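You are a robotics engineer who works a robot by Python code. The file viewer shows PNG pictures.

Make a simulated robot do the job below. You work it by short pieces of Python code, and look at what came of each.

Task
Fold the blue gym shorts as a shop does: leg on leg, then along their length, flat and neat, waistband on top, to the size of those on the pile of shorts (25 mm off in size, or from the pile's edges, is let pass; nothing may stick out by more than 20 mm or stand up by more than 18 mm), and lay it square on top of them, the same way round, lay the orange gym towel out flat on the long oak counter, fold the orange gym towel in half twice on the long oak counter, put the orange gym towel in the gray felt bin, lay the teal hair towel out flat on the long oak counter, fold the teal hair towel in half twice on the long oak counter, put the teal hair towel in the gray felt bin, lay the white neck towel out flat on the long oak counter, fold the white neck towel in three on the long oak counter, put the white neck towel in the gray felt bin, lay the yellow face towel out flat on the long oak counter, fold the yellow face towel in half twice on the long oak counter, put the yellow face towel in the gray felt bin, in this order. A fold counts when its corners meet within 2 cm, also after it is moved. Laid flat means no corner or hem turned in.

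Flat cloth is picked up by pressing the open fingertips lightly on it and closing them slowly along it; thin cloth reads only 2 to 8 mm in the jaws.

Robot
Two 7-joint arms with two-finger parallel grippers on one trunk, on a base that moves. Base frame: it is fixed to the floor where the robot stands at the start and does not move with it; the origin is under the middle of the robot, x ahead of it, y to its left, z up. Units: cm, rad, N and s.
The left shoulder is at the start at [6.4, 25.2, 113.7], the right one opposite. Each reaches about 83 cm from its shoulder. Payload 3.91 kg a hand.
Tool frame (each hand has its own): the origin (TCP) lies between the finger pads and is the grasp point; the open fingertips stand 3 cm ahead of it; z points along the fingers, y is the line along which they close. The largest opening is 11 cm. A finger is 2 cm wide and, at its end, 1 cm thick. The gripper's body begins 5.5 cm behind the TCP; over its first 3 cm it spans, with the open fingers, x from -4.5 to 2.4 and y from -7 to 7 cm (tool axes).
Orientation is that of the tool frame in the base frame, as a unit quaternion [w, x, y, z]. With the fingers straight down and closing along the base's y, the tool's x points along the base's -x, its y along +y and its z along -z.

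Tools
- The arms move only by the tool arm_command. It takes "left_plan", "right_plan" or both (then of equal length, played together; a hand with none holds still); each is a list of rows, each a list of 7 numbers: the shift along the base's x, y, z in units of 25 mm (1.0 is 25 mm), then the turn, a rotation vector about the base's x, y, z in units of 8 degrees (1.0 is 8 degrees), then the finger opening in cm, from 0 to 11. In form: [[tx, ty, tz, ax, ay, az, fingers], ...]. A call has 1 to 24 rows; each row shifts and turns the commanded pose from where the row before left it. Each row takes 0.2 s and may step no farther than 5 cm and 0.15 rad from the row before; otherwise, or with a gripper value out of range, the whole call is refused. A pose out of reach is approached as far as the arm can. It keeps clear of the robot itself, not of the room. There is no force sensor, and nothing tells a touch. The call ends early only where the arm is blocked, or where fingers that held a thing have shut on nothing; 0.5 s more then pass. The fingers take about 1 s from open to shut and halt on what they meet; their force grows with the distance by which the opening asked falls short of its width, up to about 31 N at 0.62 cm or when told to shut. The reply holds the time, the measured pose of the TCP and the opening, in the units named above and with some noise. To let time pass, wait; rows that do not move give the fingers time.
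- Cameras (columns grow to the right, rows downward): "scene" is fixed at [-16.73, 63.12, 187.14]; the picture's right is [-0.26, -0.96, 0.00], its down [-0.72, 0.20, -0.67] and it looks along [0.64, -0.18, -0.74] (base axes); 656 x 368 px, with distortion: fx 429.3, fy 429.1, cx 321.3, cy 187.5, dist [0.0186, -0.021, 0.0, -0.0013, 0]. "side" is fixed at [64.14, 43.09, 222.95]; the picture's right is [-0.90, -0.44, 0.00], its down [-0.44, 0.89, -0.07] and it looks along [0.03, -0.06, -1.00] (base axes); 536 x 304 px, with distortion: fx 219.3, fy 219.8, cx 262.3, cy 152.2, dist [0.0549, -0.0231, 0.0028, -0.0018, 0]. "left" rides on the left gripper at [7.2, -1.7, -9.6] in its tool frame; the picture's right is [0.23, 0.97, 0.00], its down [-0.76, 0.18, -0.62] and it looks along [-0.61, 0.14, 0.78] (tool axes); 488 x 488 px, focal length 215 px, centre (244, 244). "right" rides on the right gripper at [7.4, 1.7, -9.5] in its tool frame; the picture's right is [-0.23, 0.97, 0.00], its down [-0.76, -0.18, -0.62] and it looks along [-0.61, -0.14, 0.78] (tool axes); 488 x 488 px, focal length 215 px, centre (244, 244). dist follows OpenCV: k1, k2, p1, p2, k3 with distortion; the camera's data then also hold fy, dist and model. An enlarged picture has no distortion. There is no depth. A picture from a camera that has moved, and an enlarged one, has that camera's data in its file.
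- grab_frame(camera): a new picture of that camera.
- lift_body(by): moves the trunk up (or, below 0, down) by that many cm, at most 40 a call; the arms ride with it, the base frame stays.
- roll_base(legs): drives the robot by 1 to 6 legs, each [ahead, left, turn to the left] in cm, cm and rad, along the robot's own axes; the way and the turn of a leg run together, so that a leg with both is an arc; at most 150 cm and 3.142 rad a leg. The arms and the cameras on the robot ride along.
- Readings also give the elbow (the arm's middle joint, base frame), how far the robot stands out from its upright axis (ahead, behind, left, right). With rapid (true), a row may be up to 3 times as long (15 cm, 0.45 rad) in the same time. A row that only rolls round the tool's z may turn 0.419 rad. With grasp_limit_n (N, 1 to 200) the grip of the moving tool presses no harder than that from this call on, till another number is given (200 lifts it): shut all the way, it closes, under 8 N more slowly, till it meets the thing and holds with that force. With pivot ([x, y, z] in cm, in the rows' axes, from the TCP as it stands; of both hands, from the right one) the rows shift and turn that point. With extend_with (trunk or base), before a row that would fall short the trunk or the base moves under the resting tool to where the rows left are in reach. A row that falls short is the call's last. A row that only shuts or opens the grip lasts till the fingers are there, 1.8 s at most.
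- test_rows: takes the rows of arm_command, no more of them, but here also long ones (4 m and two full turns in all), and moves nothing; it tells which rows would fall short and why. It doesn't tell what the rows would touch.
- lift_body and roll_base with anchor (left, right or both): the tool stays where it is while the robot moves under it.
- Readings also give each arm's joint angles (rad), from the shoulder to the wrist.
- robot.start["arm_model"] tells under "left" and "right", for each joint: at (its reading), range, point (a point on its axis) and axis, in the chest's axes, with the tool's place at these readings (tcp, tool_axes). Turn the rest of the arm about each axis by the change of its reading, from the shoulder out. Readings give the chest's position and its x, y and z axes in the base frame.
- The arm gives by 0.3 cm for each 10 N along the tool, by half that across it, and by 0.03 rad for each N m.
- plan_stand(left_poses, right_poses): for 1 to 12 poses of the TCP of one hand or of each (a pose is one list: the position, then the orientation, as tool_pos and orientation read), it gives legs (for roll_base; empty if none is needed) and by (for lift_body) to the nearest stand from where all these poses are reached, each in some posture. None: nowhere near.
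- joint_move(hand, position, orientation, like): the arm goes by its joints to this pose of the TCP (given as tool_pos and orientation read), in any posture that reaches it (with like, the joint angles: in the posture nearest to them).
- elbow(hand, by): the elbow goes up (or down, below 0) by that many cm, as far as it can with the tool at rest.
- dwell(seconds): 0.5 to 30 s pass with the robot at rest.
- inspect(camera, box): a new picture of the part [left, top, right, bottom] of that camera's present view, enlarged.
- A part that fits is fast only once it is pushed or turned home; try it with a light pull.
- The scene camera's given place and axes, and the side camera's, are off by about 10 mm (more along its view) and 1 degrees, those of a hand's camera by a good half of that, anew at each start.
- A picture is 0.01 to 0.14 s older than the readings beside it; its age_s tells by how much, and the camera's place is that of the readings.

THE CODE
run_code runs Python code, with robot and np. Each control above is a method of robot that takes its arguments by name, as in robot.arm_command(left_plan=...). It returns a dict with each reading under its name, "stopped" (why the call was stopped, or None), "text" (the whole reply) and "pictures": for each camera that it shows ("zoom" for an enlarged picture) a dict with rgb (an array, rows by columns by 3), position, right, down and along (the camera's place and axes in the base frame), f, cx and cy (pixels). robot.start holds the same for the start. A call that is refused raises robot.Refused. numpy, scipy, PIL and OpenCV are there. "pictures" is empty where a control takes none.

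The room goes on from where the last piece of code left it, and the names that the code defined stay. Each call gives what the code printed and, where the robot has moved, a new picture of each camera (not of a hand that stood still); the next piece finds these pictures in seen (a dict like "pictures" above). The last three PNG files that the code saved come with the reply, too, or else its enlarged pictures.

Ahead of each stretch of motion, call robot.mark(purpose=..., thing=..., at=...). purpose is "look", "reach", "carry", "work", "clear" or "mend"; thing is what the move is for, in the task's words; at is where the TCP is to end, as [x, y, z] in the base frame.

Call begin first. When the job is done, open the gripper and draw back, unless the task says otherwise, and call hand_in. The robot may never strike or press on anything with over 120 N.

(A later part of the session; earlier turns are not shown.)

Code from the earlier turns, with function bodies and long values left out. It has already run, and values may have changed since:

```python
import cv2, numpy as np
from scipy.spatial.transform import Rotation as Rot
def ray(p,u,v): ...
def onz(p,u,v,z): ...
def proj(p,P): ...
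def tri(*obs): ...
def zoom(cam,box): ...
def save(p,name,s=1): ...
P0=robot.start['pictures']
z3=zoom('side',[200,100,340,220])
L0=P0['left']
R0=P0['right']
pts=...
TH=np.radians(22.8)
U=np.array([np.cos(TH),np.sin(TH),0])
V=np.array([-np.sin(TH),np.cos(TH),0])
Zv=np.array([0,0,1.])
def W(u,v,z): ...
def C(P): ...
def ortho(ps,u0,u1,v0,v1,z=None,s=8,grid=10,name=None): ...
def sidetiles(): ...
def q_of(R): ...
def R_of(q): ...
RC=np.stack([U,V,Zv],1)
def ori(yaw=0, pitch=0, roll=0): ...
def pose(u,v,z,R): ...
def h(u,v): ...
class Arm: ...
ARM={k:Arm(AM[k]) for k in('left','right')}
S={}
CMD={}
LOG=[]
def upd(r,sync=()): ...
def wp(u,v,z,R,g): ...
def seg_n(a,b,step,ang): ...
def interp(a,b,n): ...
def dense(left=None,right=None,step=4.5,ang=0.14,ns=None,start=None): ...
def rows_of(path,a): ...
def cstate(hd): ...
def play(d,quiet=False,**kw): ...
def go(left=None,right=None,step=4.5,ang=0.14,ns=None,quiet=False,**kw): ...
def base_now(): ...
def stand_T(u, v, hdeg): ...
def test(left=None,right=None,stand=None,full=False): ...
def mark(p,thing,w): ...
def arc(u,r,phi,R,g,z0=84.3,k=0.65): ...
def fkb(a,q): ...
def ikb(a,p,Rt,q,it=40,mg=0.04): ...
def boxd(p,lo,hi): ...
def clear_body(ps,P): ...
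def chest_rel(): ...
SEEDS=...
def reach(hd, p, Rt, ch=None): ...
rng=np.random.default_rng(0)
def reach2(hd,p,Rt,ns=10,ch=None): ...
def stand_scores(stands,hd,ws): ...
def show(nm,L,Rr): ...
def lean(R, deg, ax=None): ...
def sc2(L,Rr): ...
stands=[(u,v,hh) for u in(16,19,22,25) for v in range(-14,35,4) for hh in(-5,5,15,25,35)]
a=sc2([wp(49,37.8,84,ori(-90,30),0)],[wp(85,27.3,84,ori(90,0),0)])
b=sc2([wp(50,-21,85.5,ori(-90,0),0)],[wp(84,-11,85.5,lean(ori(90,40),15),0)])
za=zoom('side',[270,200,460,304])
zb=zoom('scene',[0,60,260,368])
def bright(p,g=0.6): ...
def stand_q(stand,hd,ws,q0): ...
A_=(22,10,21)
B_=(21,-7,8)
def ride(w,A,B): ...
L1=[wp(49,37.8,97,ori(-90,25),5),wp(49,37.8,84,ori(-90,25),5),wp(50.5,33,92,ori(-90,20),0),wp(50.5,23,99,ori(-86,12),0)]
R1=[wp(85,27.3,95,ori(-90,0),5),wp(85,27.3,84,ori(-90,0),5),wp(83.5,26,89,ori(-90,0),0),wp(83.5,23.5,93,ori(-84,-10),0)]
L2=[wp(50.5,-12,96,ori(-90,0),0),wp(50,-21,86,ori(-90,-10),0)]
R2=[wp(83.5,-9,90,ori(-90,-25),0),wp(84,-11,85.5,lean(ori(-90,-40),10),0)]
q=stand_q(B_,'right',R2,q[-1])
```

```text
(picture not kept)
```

```python
A_=(23,7,26);B_=(21,-7,8)
L1=[wp(49,37.8,96,ori(-90,20),5),wp(49,37.8,84,ori(-90,20),5),wp(50.5,33,92,ori(-87,18),0),wp(49.5,21,98,ori(-80,15),0)]
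R1=[wp(84.5,27.5,93,ori(-90,0),5),wp(84.5,27.5,84,ori(-90,0),5),wp(83.5,26.5,88,ori(-88,0),0),wp(83.5,24.5,92,ori(-82,-10),0)]
print(C(ride(L1[-1],A_,B_)[0]),C(ride(R1[-1],A_,B_)[0]))
def postures(stand,hd,w,n=60,cond=None):
    u,v,hdeg=stand;Rz=Rot.from_euler('z',-(TH+np.radians(hdeg))).as_matrix();o=W(u,v,0);pc,Rc=chest_rel();a=ARM[hd]
    pl=(Rz@(w[0]-o)-pc)@Rc;Rl=Rc.T@Rz@w[1]
    q0=np.array(SEEDS[hd],float)[np.arange(n)%4]+rng.normal(0,.6,(n,7))
    q,ep,er,ps,P=ikb(a,np.tile(pl,(n,1)),np.tile(Rl,(n,1,1)),np.clip(q0,a.rng[:,0]+.05,a.rng[:,1]-.05))
    ok=(ep<.2)&(er<.01)&(q[:,1]<1.57)&(q[:,5]<0);el=((ps[:,3]@Rc.T+pc)@Rz+o)@RC;cl=clear_body(ps,P)
    last=-99
    for i in np.argsort(el[:,2]):
        if ok[i] and el[i,2]-last>3: print(hd,q[i].round(2).tolist(),el[i].round(0),cl[i].round(1)); last=el[i,2]
postures(A_,'left',L1[0]);print();postures(A_,'left',L1[1]);print();postures(A_,'left',L1[3]);print();postures(B_,'left',L2[1]);print();postures(A_,'right',R1[0])
save(np.zeros((8,8,3),np.uint8),'n.png')
```

```text
[50.5292356  -1.87415912 98.        ] [83.94671664 -9.05203912 92.        ]
left [1.26, 0.65, -0.62, 2.22, 1.54, -1.97, -0.71] [28. 59. 96.] 12.2
left [1.37, 0.75, -0.76, 2.22, 1.6, -1.83, -0.71] [27. 61. 99.] 12.2
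left [1.49, 0.83, -0.92, 2.22, 1.65, -1.71, -0.72] [ 27.  62. 103.] 12.2
left [1.64, 0.89, -1.1, 2.22, 1.7, -1.58, -0.73] [ 26.  64. 106.] 12.2
left [1.83, 0.93, -1.32, 2.22, 1.76, -1.45, -0.75] [ 26.  64. 110.] 12.2
left [2.01, 0.95, -1.53, 2.22, 1.81, -1.34, -0.77] [ 26.  65. 113.] 12.2
left [2.44, 0.89, -2.03, 2.22, 1.96, -1.07, -0.87] [ 26.  64. 121.] 11.0
left [2.57, 0.84, -2.19, 2.22, 2.03, -0.97, -0.92] [ 27.  63. 124.] 10.4

left [0.86, 0.53, -0.51, 2.15, 1.13, -1.97, -1.03] [23. 52. 88.] 12.7
left [0.99, 0.68, -0.7, 2.15, 1.24, -1.78, -0.95] [23. 57. 91.] 14.7
left [1.12, 0.78, -0.88, 2.15, 1.32, -1.64, -0.91] [23. 59. 95.] 15.8
left [1.26, 0.85, -1.05, 2.15, 1.38, -1.52, -0.88] [24. 61. 98.] 16.5
left [1.42, 0.89, -1.24, 2.15, 1.43, -1.4, -0.86] [ 24.  63. 101.] 16.9
left [1.59, 0.92, -1.44, 2.15, 1.48, -1.29, -0.85] [ 25.  64. 104.] 17.1
left [1.76, 0.92, -1.64, 2.15, 1.53, -1.18, -0.84] [ 26.  64. 107.] 17.1
left [1.94, 0.9, -1.85, 2.15, 1.58, -1.06, -0.83] [ 27.  64. 111.] 16.9
left [2.13, 0.85, -2.08, 2.15, 1.65, -0.92, -0.84] [ 29.  64. 114.] 16.4

left [1.49, 0.22, -0.99, 2.29, 1.4, -1.97, -0.0] [41. 50. 98.] 4.7
left [1.6, 0.28, -1.09, 2.29, 1.45, -1.84, 0.02] [ 42.  52. 101.] 4.7
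left [1.72, 0.33, -1.19, 2.29, 1.5, -1.71, 0.03] [ 42.  54. 105.] 4.7
left [1.88, 0.38, -1.33, 2.29, 1.57, -1.54, 0.04] [ 42.  55. 109.] 4.7
left [2.04, 0.41, -1.48, 2.29, 1.62, -1.38, 0.03] [ 41.  56. 114.] 4.7
left [2.15, 0.41, -1.58, 2.29, 1.67, -1.27, 0.02] [ 41.  56. 117.] 4.7
left [2.28, 0.4, -1.7, 2.29, 1.72, -1.14, 0.01] [ 41.  55. 121.] 4.6
left [2.4, 0.38, -1.8, 2.29, 1.78, -1.02, -0.02] [ 40.  54. 124.] 3.3


right [1.62, -0.1, -0.45, 0.88, 0.4, -1.97, 2.48] [ 65.   5. 103.] 5.6
right [1.75, 0.06, -0.91, 0.88, 0.92, -1.83, 2.66] [ 68.   2. 106.] 7.0
right [1.89, 0.13, -1.3, 0.88, 1.3, -1.67, 2.74] [ 70.   0. 110.] 7.5
right [2.03, 0.14, -1.61, 0.88, 1.59, -1.53, 2.76] [ 70.   0. 113.] 7.3
right [2.16, 0.12, -1.92, 0.88, 1.88, -1.39, 2.73] [ 70.   1. 117.] 6.6
right [2.29, 0.04, -2.27, 0.88, 2.23, -1.25, 2.66] [ 69.   2. 120.] 5.2
at 0 s; pictures: n.png
```

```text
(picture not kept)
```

```python
A_=(23,6.5,26);B_=(21,-7,8)
def jm(hd,w,like):
    r=robot.joint_move(hand=hd,position=[float(x) for x in w[0]],orientation=[float(x) for x in q_of(w[1])],like=[float(x) for x in like])
    upd(r);CMD[hd]=[w[0].copy(),w[1].copy(),CMD[hd][2]];LOG.append(r['text'])
    print(r['stopped'],cstate(hd),S[hd+'_joint angles']); return r
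Lpre=wp(49,37.8,95,ori(-90,12),4.6);Rpre=wp(84,27.8,93,ori(90,0),4.6)
T=stand_T(*A_)
mark('reach','blue gym shorts',Rpre)
r=jm('right',T(Rpre),[1.95,.13,-1.45,.88,1.45,-1.6,-.4])
mark('reach','blue gym shorts',Lpre)
r=jm('left',T(Lpre),[1.49,.8,-.95,2.25,1.6,-1.7,-.7])
print(r['text'])
```

```text
None right uvz [ 56.33 -32.12  93.07] g 11.00 err [-0.05  0.07  0.07] elbow [ 26. -40. 111.] [1.937, 0.12, -1.398, 0.871, 1.391, -1.627, -0.375]
None left uvz [40.83  0.81 94.99] g 11.00 err [-0.06  0.06 -0.01] elbow [ 45.  32. 103.] [1.534, 0.803, -0.998, 2.253, 1.548, -1.768, -0.665]
time: 9.3
left_tool_pos: [37.33, 16.57, 94.99]
left_orientation: [0.057, 0.843, 0.527, -0.086]
left_gripper_width: 11.0
left_joint angles: [1.534, 0.803, -0.998, 2.253, 1.548, -1.768, -0.665]
left_elbow: [29.01, 47.41, 103.19]
right_tool_pos: [64.43, -7.81, 92.98]
right_orientation: [0.001, -0.528, 0.849, 0.0]
right_gripper_width: 11.0
right_joint angles: [1.936, 0.119, -1.398, 0.867, 1.389, -1.623, -0.379]
right_elbow: [39.6, -26.2, 110.8]
trunk travel left (down, up): [-40.0, 11.4]
robot x, y, heading: [0.3, -0.16, -0.001]
stands out: [71.0, 29.0, 55.0, 34.0]
chest position: [4.57, 0.01, 114.63]
chest axes: [[0.8932, 0.0, -0.4497], [0.0, 1.0, -0.0001], [0.4497, 0.0001, 0.8932]]
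at 9 s; pictures: scene, right, left, side
```

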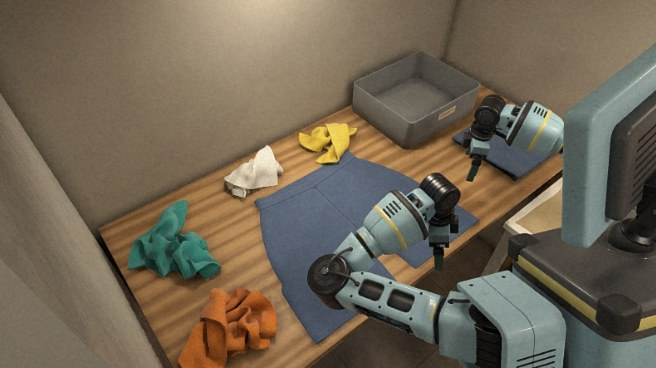

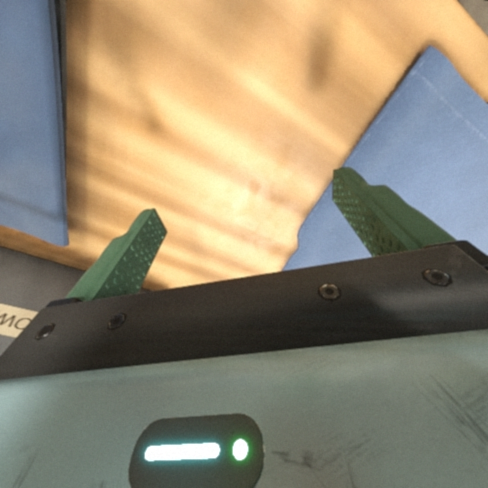

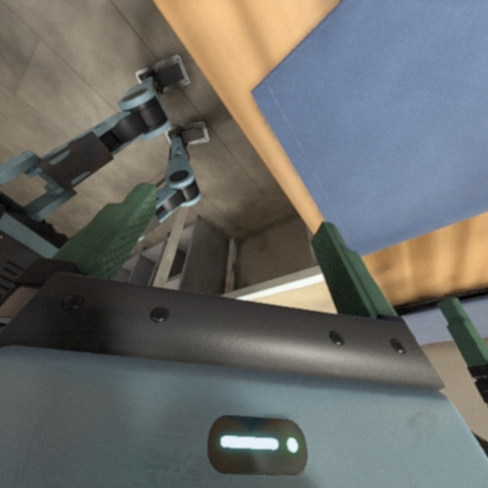

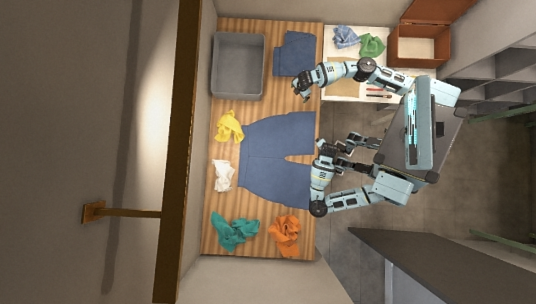

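```python
R1p=zoom('right',[0,0,488,488]);L1p=zoom('left',[0,0,488,488])
save(R1p,'a.png',2);save(L1p,'b.png',2)
print({k:v for k,v in R1p.items() if k!='rgb'})
zs=zoom('scene',[230,140,500,368]);save(zs,'c.png',2)
L1=[wp(49,37.8,84,ori(-90,12),4.6),wp(50.5,33,92,ori(-87,15),0),wp(49.5,21,98,ori(-80,15),0)]
R1=[wp(84,27.8,84,ori(90,0),4.6),wp(83,26.8,88,ori(92,0),0),wp(83,24.7,92,ori(98,10),0)]
L2=[wp(50.5,-12,95,ori(-90,5),0),wp(50,-21.5,86,ori(-90,-10),0)]
R2=[wp(83,-10,90,ori(90,25),0),wp(83.5,-11.5,85.5,ori(90,40),0)]
print(test(L1+[ride(w,B_,A_) for w in L2],R1+[ride(w,B_,A_) for w in R2],A_,full=True))
```

```text
{'position': array([ 59.56, -13.7 , 102.39]), 'right': array([-0.7736,  0.6336, -0.003 ]), 'down': array([0.494 , 0.6061, 0.6234]), 'along': array([ 0.3968,  0.4808, -0.7819]), 'f': 214.7, 'cx': 244.0, 'cy': 244.0, 'age_s': 0.03}
left hand would fall short: row 5 (row 5: the arm would meet the robot's body; short by 4.2 cm and 0.087 rad; no clear posture reaches the last pose from here; it does with the base -7.1 cm ahead and -7.1 to the left; it does with the tool turned by [-0.262, 0.035, 0.0] rad about the base axes; with extend_with the robot looks for a place from which the rows are in reach)
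at 9 s; pictures: scene, side, a.png, b.png, c.png
```

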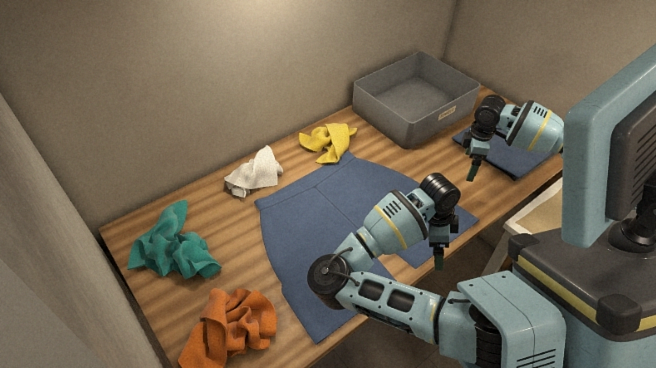

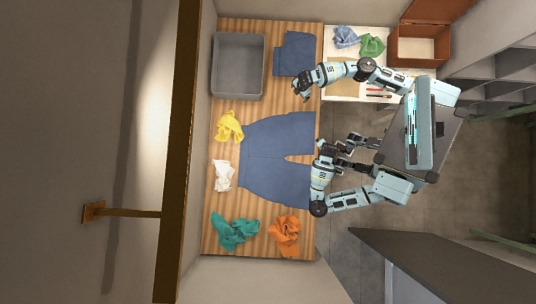

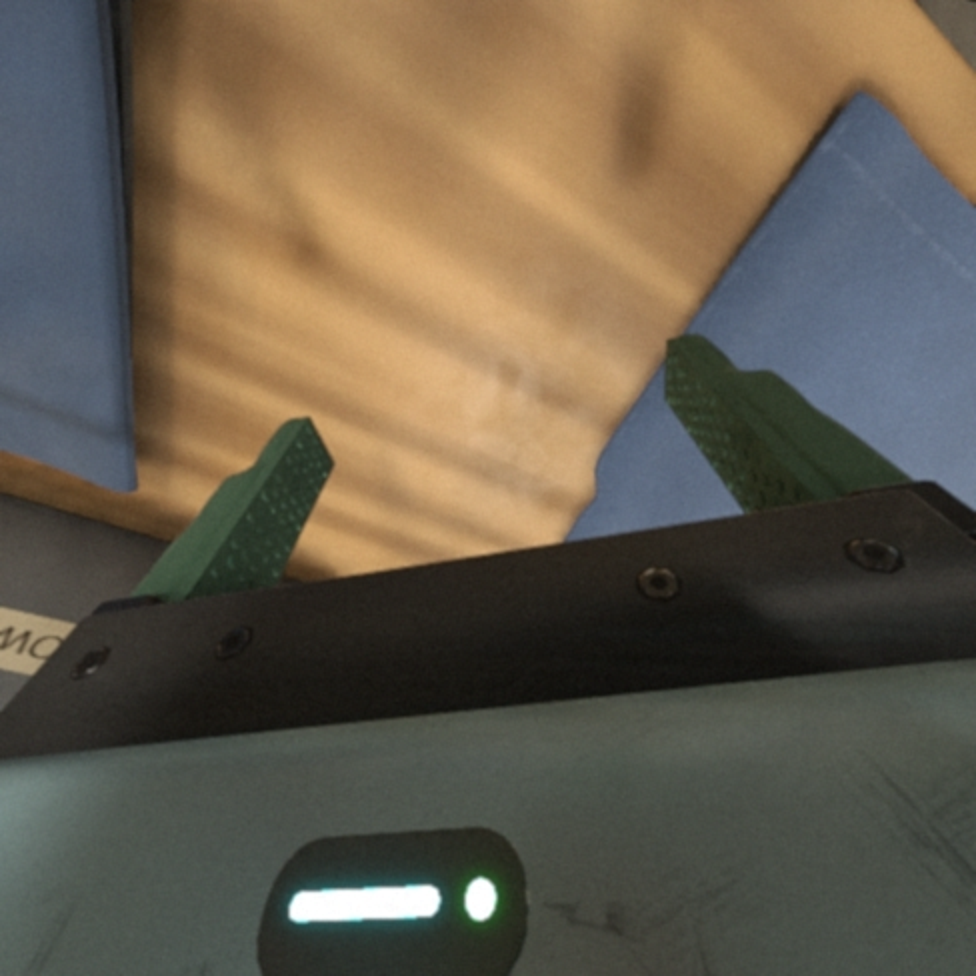

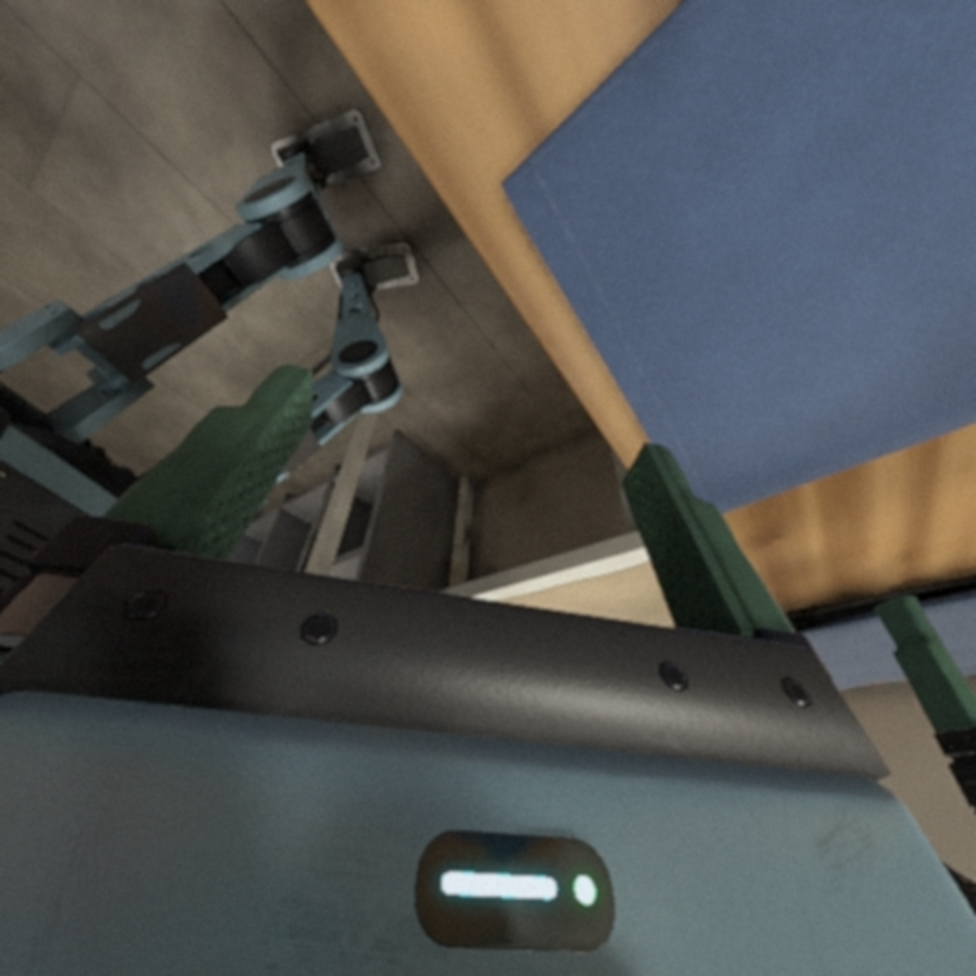

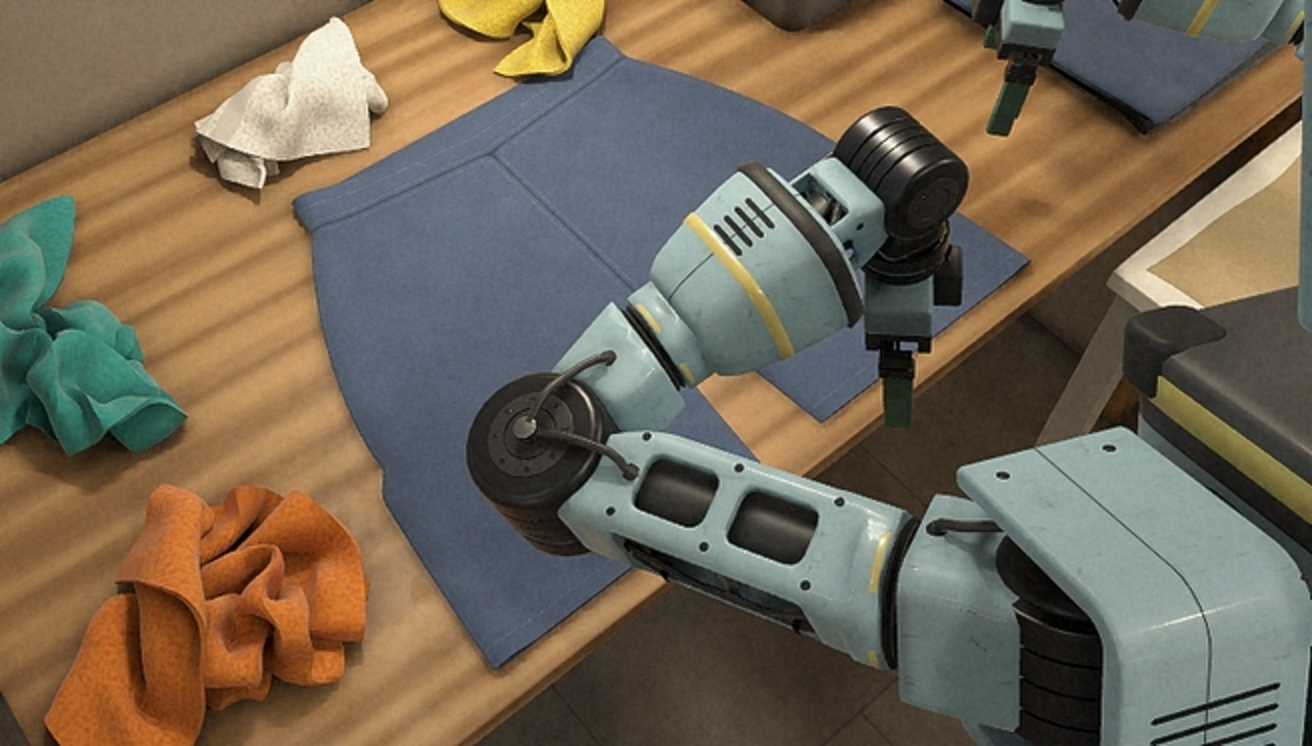

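```python
from scipy.optimize import least_squares
OBS={k:[] for k in pts}
def camname(p):
    for n in('scene','side'):
        if np.linalg.norm(np.array(p['position'])-P0[n]['position'])<.1: return n
    return None
def add(k,p,u,v,cam=None,half=True):
    if half: u,v=h(u,v)
    OBS.setdefault(k,[]).append((p,u,v,cam or camname(p)))
for k,o in pts.items():
    for p,u,v in o: add(k,p,u,v,'left' if p is L0 else 'right' if p is R0 else None,False)
add('Rhem_out',R1p,864,90,'right');add('Rnotch',R1p,596,468,'right');add('pileA',R1p,136,490,'right')
add('Rhem_in',L1p,502,184,'left');add('Lhem_out',L0,583,127,'left');add('Lhem_out',zs,496,668)
add('wbmid',zs,494,151);add('wbmid',z3,427,287);add('wbmid',L0,357,567,'left')
OBS['Lnotch']=OBS['Lnotch'][:]
add('ctrFL',zb,284,409);add('ctrFL',P0['side'],200.3,254.0,half=False)
FLAT=['Rhem_out','Rhem_in','Lhem_in','Lhem_out','crotch','Rnotch','Lnotch']
CORR={n:np.zeros(6) for n in('scene','side','left','right')}
def corr(p,cam,x=None):
    x=CORR[cam] if x is None else x
    A=np.stack([p['right'],p['down'],p['along']],1);q=dict(p)
    q['position']=np.array(p['position'])+A@x[:3];B=A@Rot.from_rotvec(x[3:]).as_matrix()
    q['right'],q['down'],q['along']=B.T; return q
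def bundle(extra=None):
    names=[k for k in OBS if len(OBS[k])>=2];cams=list(CORR)
    X0=np.array([tri(*[(p,u,v) for p,u,v,c in OBS[k]])[0] for k in names])
    def f(x):
        cs={c:x[6*i:6*i+6] for i,c in enumerate(cams)};zf=x[24];X=x[25:].reshape(-1,3);r=[]
        for c in cams:
            s=1 if c in('scene','side') else .55
            r+=list(cs[c][:3]/(np.array([.7,.7,1.2])*s))+list(cs[c][3:]/(0.011*s))
        for k,P in zip(names,X):
            for p,u,v,c in OBS[k]:
                o,d=ray(corr(p,c,cs[c]),u,v);e=(P-o)-d*((P-o)@d)
                r+=list(e/(0.15 if c in('scene','side') else .3))
            if k in FLAT: r.append((P[2]-zf)/.12)
        if extra: r+=extra(dict(zip(names,X)),zf)
        return np.array(r)
    s=least_squares(f,np.r_[np.zeros(24),81.3,X0.ravel()],loss='soft_l1')
    for i,c in enumerate(cams): CORR[c]=s.x[6*i:6*i+6]; print(c,CORR[c][:3].round(2),np.degrees(CORR[c][3:]).round(2))
    print('flat z',s.x[24],'cost',s.cost)
    return {k:C(P).round(2) for k,P in zip(names,s.x[25:].reshape(-1,3))}
G=bundle()
for k in G: print(k,G[k])
for B in[(21,-7,8),(18,-7,2),(18,-8,5),(19,-6,-3),(21,-7,0)]:
  for tl in(0,-10):
    L2=[wp(50.5,-12,95,ori(-90,5),0),wp(50.5,-21.5,86,ori(-90,tl),0)]
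    print(B,tl,test(L1+[ride(w,B,A_) for w in L2],R1+[ride(w,B,A_) for w in R2],A_))
```

```text
scene [-0.02  0.08  0.79] [ 0.04  0.24 -0.29]
side [-0.13 -0.26 -0.16] [0.35 0.01 0.12]
left [ 0.05  0.02 -0.31] [-0.06 -0.01  0.03]
right [-0.03  0.07  0.83] [ 0.27 -0.1   0.25]
flat z 81.46745647872076 cost 17.731043920869283
Rhem_out [ 43.07 -24.78  81.49]
Rhem_in [43.09  3.48 81.45]
Lhem_in [43.11 10.58 81.43]
Lwaist [91.1  26.54 82.47]
crotch [61.93  7.18 81.49]
Rwaist [ 91.35 -12.55  81.88]
Rnotch [ 60.18 -23.17  81.47]
Lnotch [60.24 37.31 81.47]
pileA [ 72.74 -46.12  82.83]
pileB [ 72.96 -65.38  83.11]
pileC [ 66.3  -75.77  82.52]
Lhem_out [43.21 38.8  81.48]
wbmid [85.09  7.04 81.74]
ctrFL [110.82  68.81  81.92]
(21, -7, 8) 0 left hand would fall short: row 5 (row 5: the arm would meet the robot's body; short by 1.1 cm and 0.0 rad; no clear posture reaches the last pose from here; it does with
(21, -7, 8) -10 left hand would fall short: row 5 (row 5: the arm would meet the robot's body; short by 4.2 cm and 0.087 rad; no clear posture reaches the last pose from here; it does wi
(18, -7, 2) 0 every row is in reach
(18, -7, 2) -10 left hand would fall short: row 5 (row 5: the arm would meet the robot's body; short by 0.7 cm and 0.017 rad; no clear posture reaches the last pose from here; it does wi
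(18, -8, 5) 0 every row is in reach
(18, -8, 5) -10 left hand would fall short: row 5 (row 5: the arm would meet the robot's body; short by 1.1 cm and 0.017 rad; no clear posture reaches the last pose from here; it does wi
(19, -6, -3) 0 every row is in reach
(19, -6, -3) -10 every row is in reach
(21, -7, 0) 0 every row is in reach
(21, -7, 0) -10 every row is in reach
at 9 s; pictures: scene, side
```

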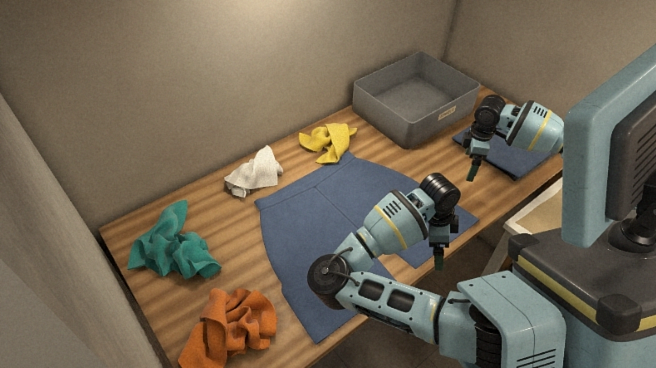

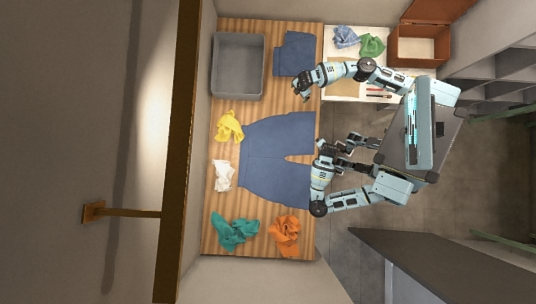

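```python
def stand_now():
    b,hn=base_now(); c=C(b); return (round(c[0],2),round(c[1],2),round(np.degrees(hn-TH),2))
def leg_to(st,frm=None):
    if frm is None: b,hn=base_now()
    else: b,hn=W(frm[0],frm[1],0),TH+np.radians(frm[2])
    th=TH+np.radians(st[2])-hn; d=Rot.from_euler('z',-(hn+th/2)).as_matrix()@(W(st[0],st[1],0)-b)/np.sinc(th/2/np.pi)
    return [float(d[0]),float(d[1]),float(th)]
def roll(*sts,anchor=None):
    legs=[leg_to(s,None if i==0 else sts[i-1]) for i,s in enumerate(sts)]
    r=robot.roll_base(legs=legs,**({'anchor':anchor} if anchor else {})); upd(r,('left','right')); LOG.append(r['text'])
    print('t',S['time'],r['stopped'],'stand',stand_now(),'chest',C(S['chest position']).round(1)); print(cstate('left'));print(cstate('right')); return r
A_=(23,5.5,26)
mark('reach','blue gym shorts',wp(49,36.8,95,ori(),0))
r=roll(A_);print(r['text'])
Rp2=zoom('right',[0,0,488,488]);Lp2=zoom('left',[0,0,488,488])
save(Rp2,'a.png',2);save(Lp2,'b.png',2)
```

```text
t 12.0 None stand (np.float64(22.69), np.float64(5.88), np.float64(26.19)) chest [ 26.8   7.8 114.6]
left uvz [48.94 37.15 95.  ] g 11.00 err [0. 0. 0.] elbow [ 28.  61. 103.]
right uvz [83.96 27.19 93.01] g 11.00 err [0. 0. 0.] elbow [ 70.  -0. 111.]
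time: 12.0
left_tool_pos: [30.72, 53.21, 95.0]
left_orientation: [0.088, 0.548, 0.83, -0.056]
left_gripper_width: 11.0
left_joint angles: [1.534, 0.803, -0.997, 2.25, 1.55, -1.768, -0.665]
left_elbow: [2.01, 67.21, 103.21]
right_tool_pos: [66.86, 57.6, 93.01]
right_orientation: [-0.001, 0.832, -0.554, 0.0]
right_gripper_width: 11.0
right_joint angles: [1.936, 0.119, -1.4, 0.867, 1.389, -1.623, -0.379]
right_elbow: [64.51, 26.78, 110.8]
trunk travel left (down, up): [-40.1, 11.4]
robot x, y, heading: [18.64, 14.21, 0.855]
stands out: [71.0, 29.0, 55.0, 34.0]
chest position: [21.65, 17.59, 114.65]
chest axes: [[0.5866, 0.6737, -0.4495], [-0.7541, 0.6568, 0.0001], [0.2953, 0.3389, 0.8933]]
at 12 s; pictures: scene, right, left, side, a.png, b.png
```

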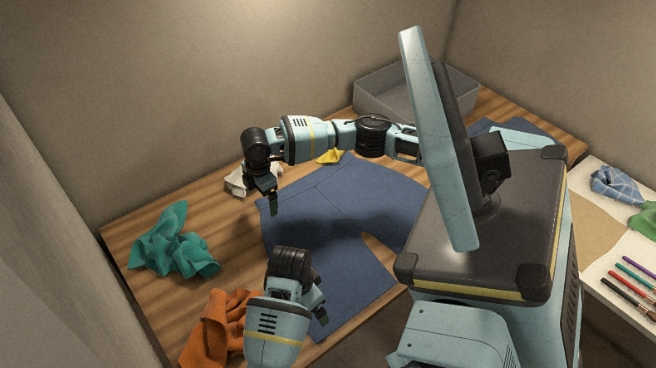

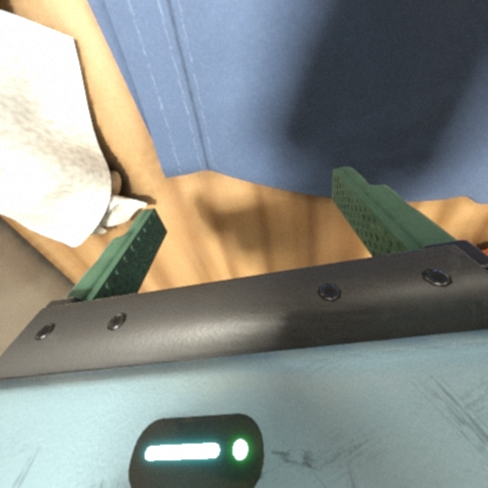

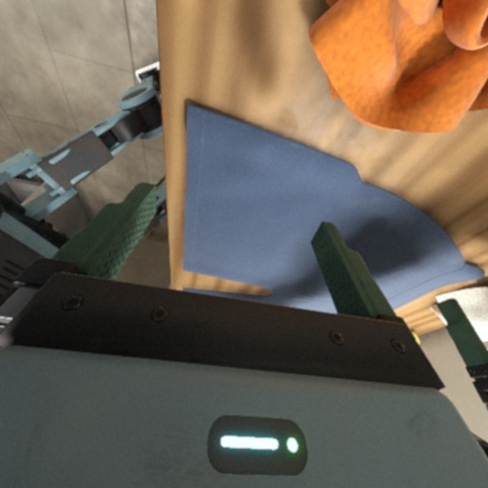

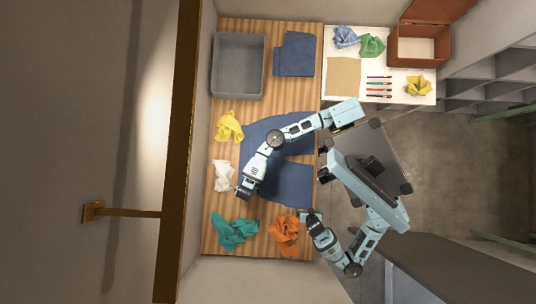

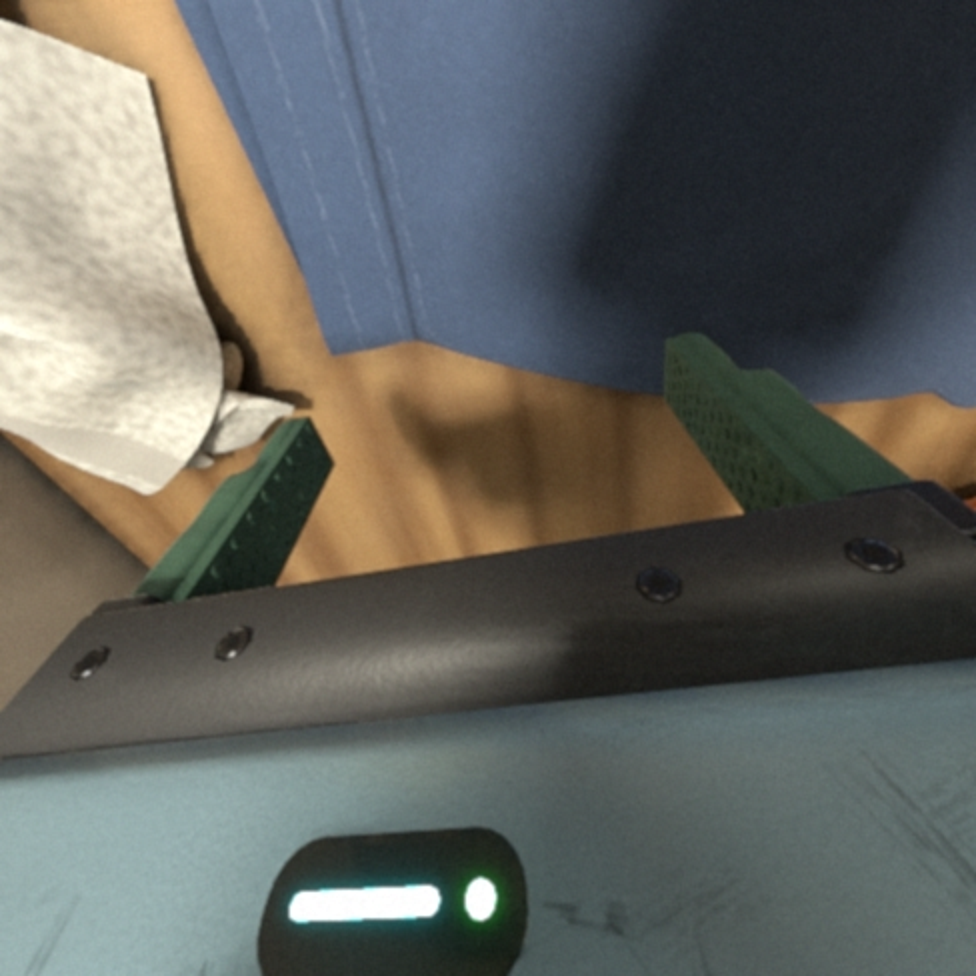

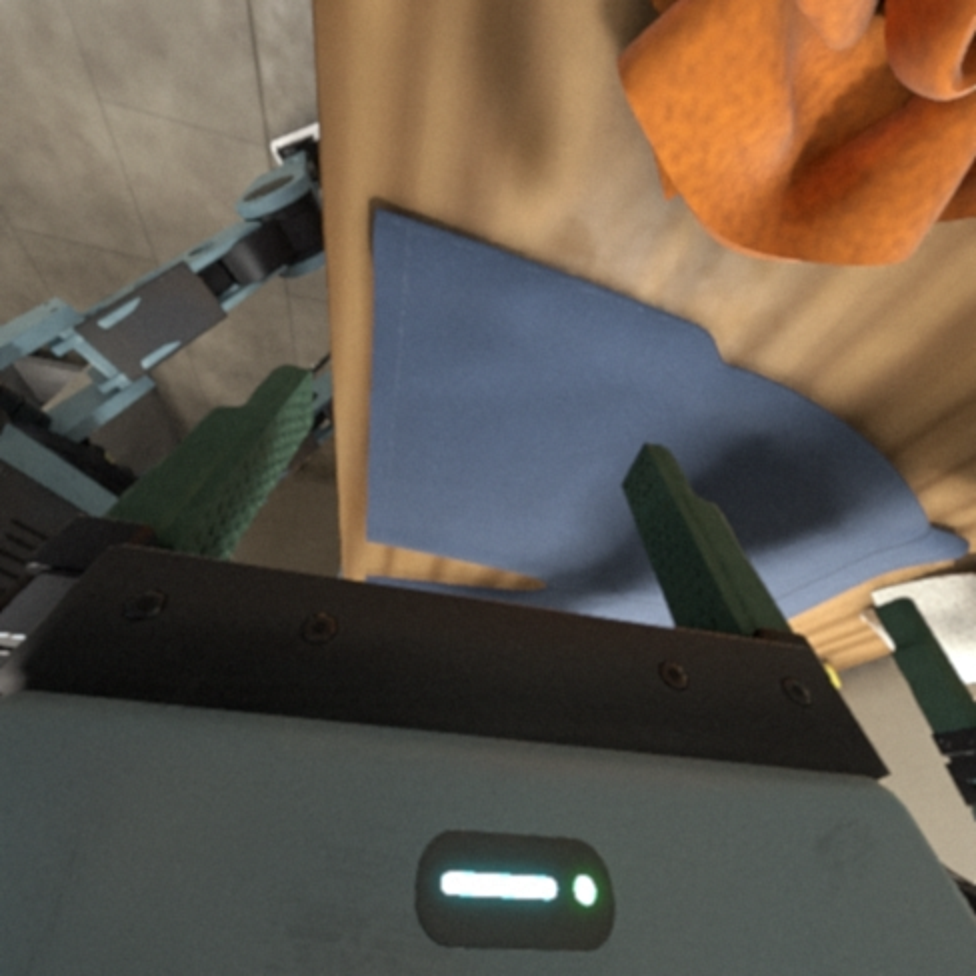

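```python
add('Lwaist',Rp2,333,353,'right');add('Lnotch',Rp2,968,406,'right')
add('Lhem_out',Lp2,375,210,'left');add('Lnotch',Lp2,706,331,'left');add('Lhem_in',Lp2,367,540,'left');add('crotch',Lp2,548,585,'left');add('Lwaist',Lp2,968,548,'left')
G=bundle()
for k in G: print(k,G[k])
a=ortho(corr(Rp2,'right'),74,96,16,38,z=81.7,s=28,grid=2,name='a.png')
b=ortho(corr(Lp2,'left'),38,64,24,50,z=81.4,s=24,grid=2,name='b.png')
# fingertip corners in tool frame
for hd,p,px in(('right',Rp2,[(308,418),(334,462),(668,340),(665,392)]),('left',Lp2,[(312,372),(313,420),(643,446),(623,484)])):
    Rt=R_of(S[hd+'_orientation']);t=np.array(S[hd+'_tool_pos'])
    for u,v in px:
        o,d=ray(corr(p,hd),*h(u,v));o=Rt.T@(o-t);d=Rt.T@d
        print(hd,(o+d*(3-o[2])/d[2]).round(2))
```

```text
scene [0.13 0.13 1.34] [ 0.12  0.26 -0.31]
side [-0.1  -0.31  0.37] [0.38 0.06 0.14]
left [ 0.08  0.02 -0.33] [-0.13 -0.18 -0.14]
right [0.05 0.4  0.79] [ 0.37 -0.09  0.3 ]
flat z 81.79498780702282 cost 20.899859087828418
Rhem_out [ 43.13 -24.69  81.83]
Rhem_in [43.14  3.43 81.78]
Lhem_in [43.15 10.48 81.76]
Lwaist [90.88 26.27 82.77]
crotch [61.88  7.08 81.8 ]
Rwaist [ 91.11 -12.53  82.24]
Rnotch [ 60.16 -23.09  81.81]
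Lnotch [60.19 37.02 81.76]
pileA [ 72.61 -45.87  83.24]
pileB [ 72.82 -65.    83.54]
pileC [ 66.21 -75.32  82.96]
Lhem_out [43.19 38.53 81.82]
wbmid [84.91  6.96 82.06]
ctrFL [110.5   68.34  82.16]
right [ 1.47 -5.42  3.  ]
right [-0.27 -5.37  3.  ]
right [1.38 5.59 3.  ]
right [-0.23  5.54  3.  ]
left [ 0.73 -5.74  3.  ]
left [-1.04 -5.74  3.  ]
left [0.57 5.62 3.  ]
left [-1.19  5.64  3.  ]
at 12 s; pictures: a.png, b.png
```

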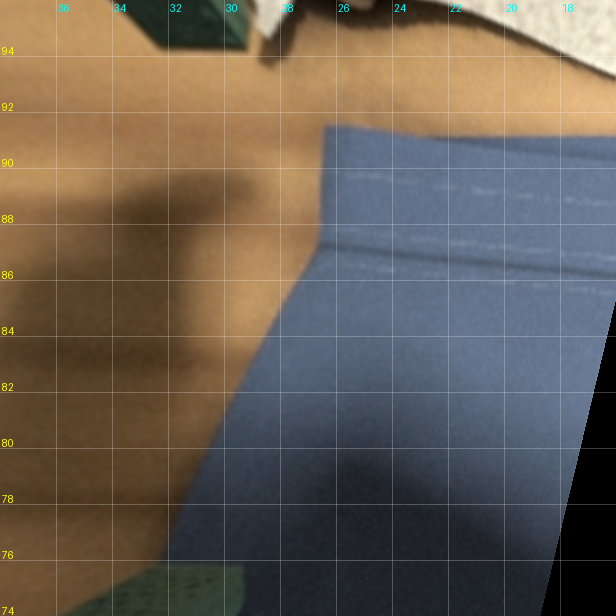

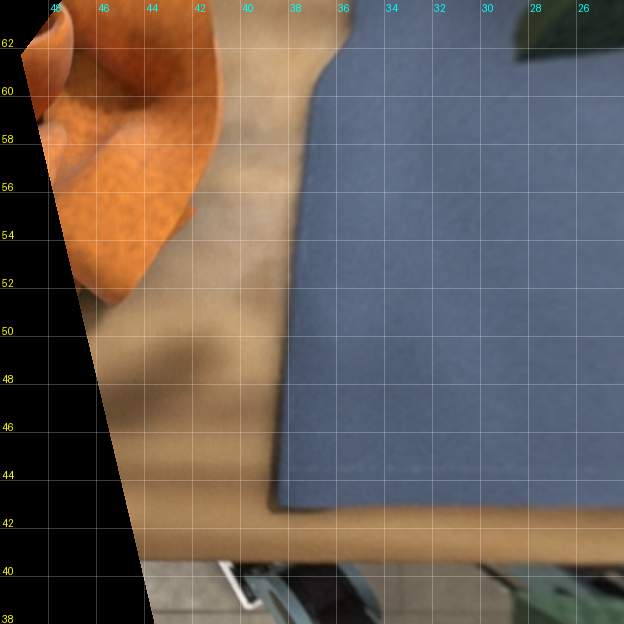

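```python
def tip(u,v,z,R,g):
    zc=z+0.85*abs(R[2,0]); return [W(u,v,zc)-3*R[:,2],R,g]
def tipof(hd):
    R=R_of(S[hd+'_orientation']);p=np.array(S[hd+'_tool_pos'])+3*R[:,2];p[2]-=0.85*abs(R[2,0]);return C(p).round(2)
def sh(w,du=0,dv=0,dz=0,g=None,R=None): return [w[0]+W(du,dv,dz),w[1] if R is None else R,w[2] if g is None else g]
Lg=tip(48.5,36.7,81.2,ori(-90,12),4.8);Rg=tip(83.7,26.1,81.2,ori(90,0),4.8)
mark('reach','blue gym shorts',Lg)
r=go([sh(Lg,dz=2.5),Lg],[sh(Rg,dz=2.5),Rg],step=[2.5,0.7])
print(tipof('left'),tipof('right'))
```

```text
t 13.8 left uvz [48.51 37.34 84.9 ] g 4.78 err [0.01 0.02 0.59] elbow [25. 60. 99.]
t 13.8 right uvz [83.75 26.15 84.94] g 4.81 err [0.05 0.05 0.74] elbow [ 69.  -1. 106.]
[48.51 36.73 81.79] [83.77 26.17 81.94]
at 14 s; pictures: scene, right, left, side
```

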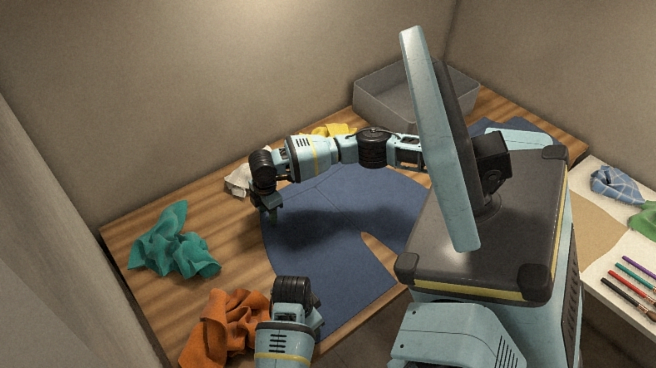

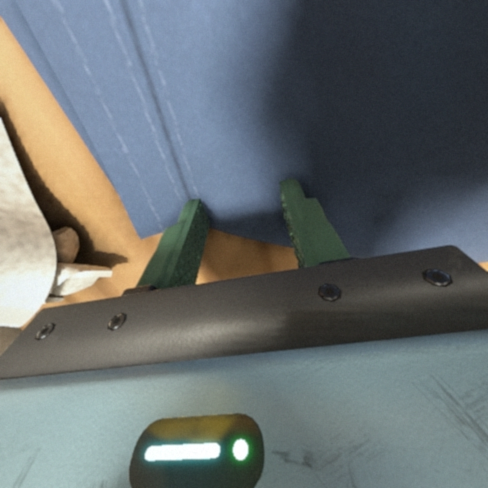

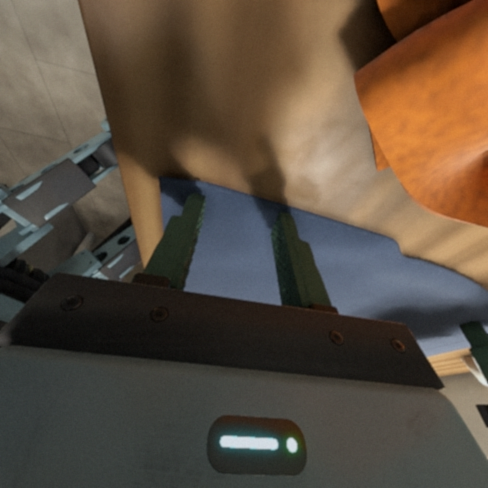

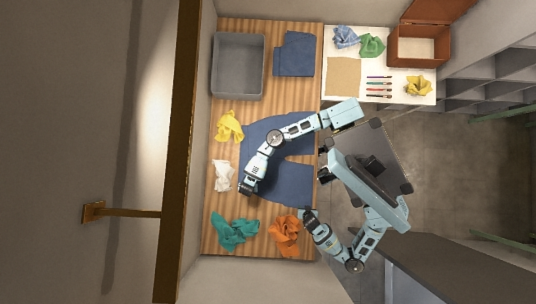

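```python
def closing(w,dirv,n=8,dz=0,gend=0.0,gmin=0.5):
    # dirv: unit world vector the hand moves along by half the closing (None: centred)
    out=[];g0=w[2]
    for i in range(1,n+1):
        g=g0+(gend-g0)*i/n
        out.append([w[0]+(0 if dirv is None else dirv*(g0-max(g,gmin))/2)+Zv*dz,w[1],g])
    return out
mark('reach','blue gym shorts',sh(Lg,du=2.1))
Lg2=sh(Lg,dz=0.35);Rg2=sh(Rg,dz=0.48)
r=play({'left':[Lg2]+closing(Lg2,U)+closing(Lg2,U)[-1:],'right':[Rg2]+closing(Rg2,-U)+closing(Rg2,-U)[-1:]})
print(tipof('left'),tipof('right'))
def hz(hd,name,box=(120,100,380,330)):
    p=zoom(hd,box); 
    if name: save(bright(p,.7),name,1.5)
    return p
hz('left','a.png');hz('right','b.png');
```

```text
t 21.1 left uvz [50.63 37.4  84.9 ] g 0.62 err [-0.02  0.08  0.24] elbow [26. 60. 99.]
t 21.1 right uvz [81.62 26.11 84.94] g 0.26 err [0.07 0.01 0.26] elbow [ 70.  -2. 106.]
[50.61 36.78 81.79] [81.63 26.11 81.94]
at 21 s; pictures: scene, right, left, side, a.png, b.png
```

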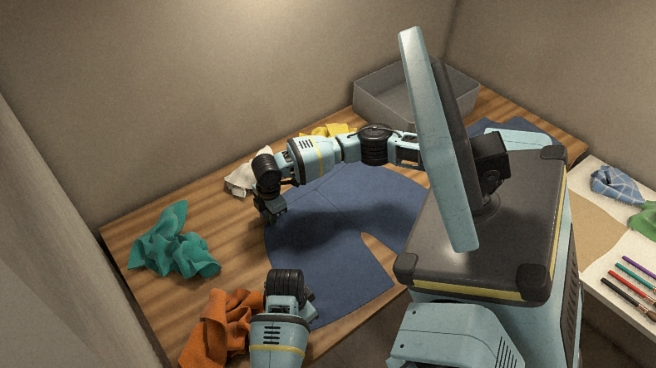

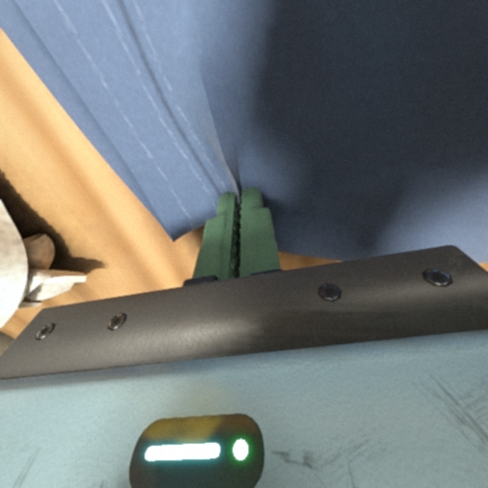

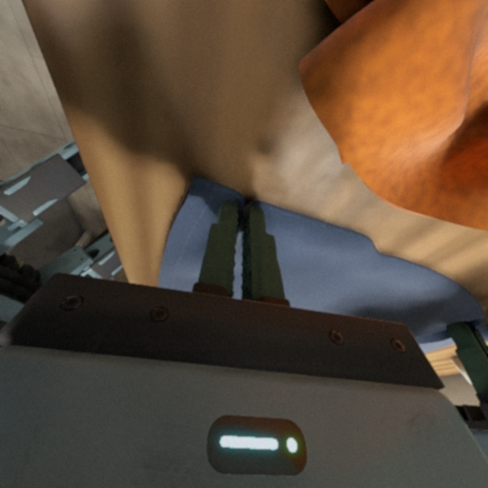

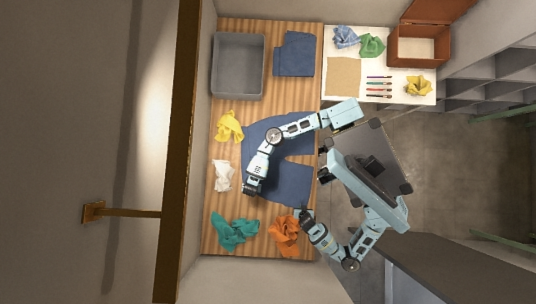

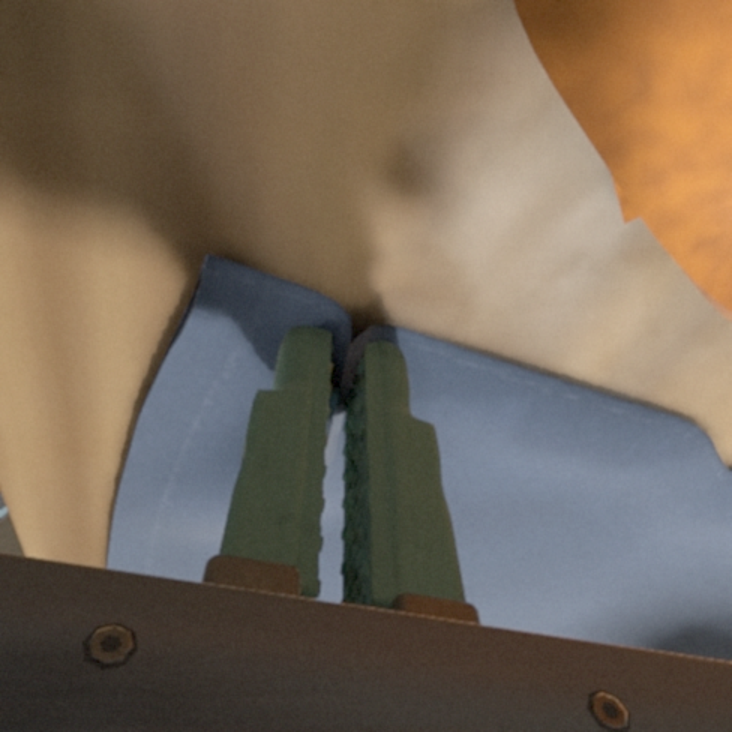

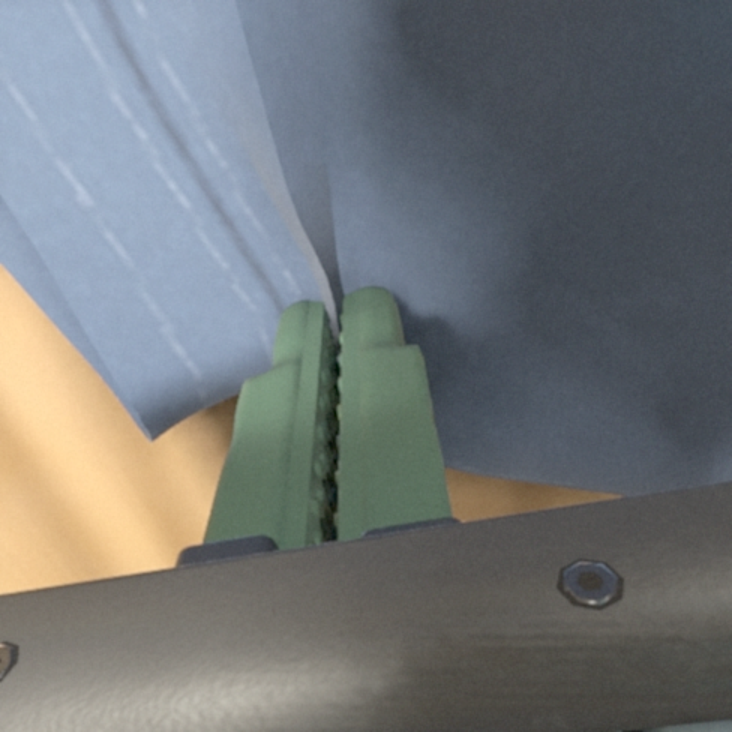

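```python
VF=7.05
L1=[tip(50.7,35.5,85.5,ori(-90,12),0),tip(50.8,30.5,91,ori(-87,14),0),tip(50,21,95,ori(-82,15),0)]
R1=[tip(81.6,25.8,84,ori(90,0),0),tip(81.6,25,86.5,ori(92,3),0),tip(81.4,23.5,89,ori(97,8),0)]
mark('work','blue gym shorts',L1[-1])
r=go(L1,R1,step=2.2)
hz('left','a.png',(0,0,488,400));hz('right','b.png',(0,0,488,400));save(zoom('scene',[200,130,430,368]),'c.png',2)
```

```text
t 23.8 left uvz [49.98 21.81 98.18] g 0.60 err [0.08 0.04 0.06] elbow [ 40.  54. 105.]
t 23.8 right uvz [81.46 23.06 92.11] g 0.26 err [ 0.01 -0.02  0.02] elbow [ 72.  -9. 108.]
at 24 s; pictures: scene, right, left, side, a.png, b.png, c.png
```

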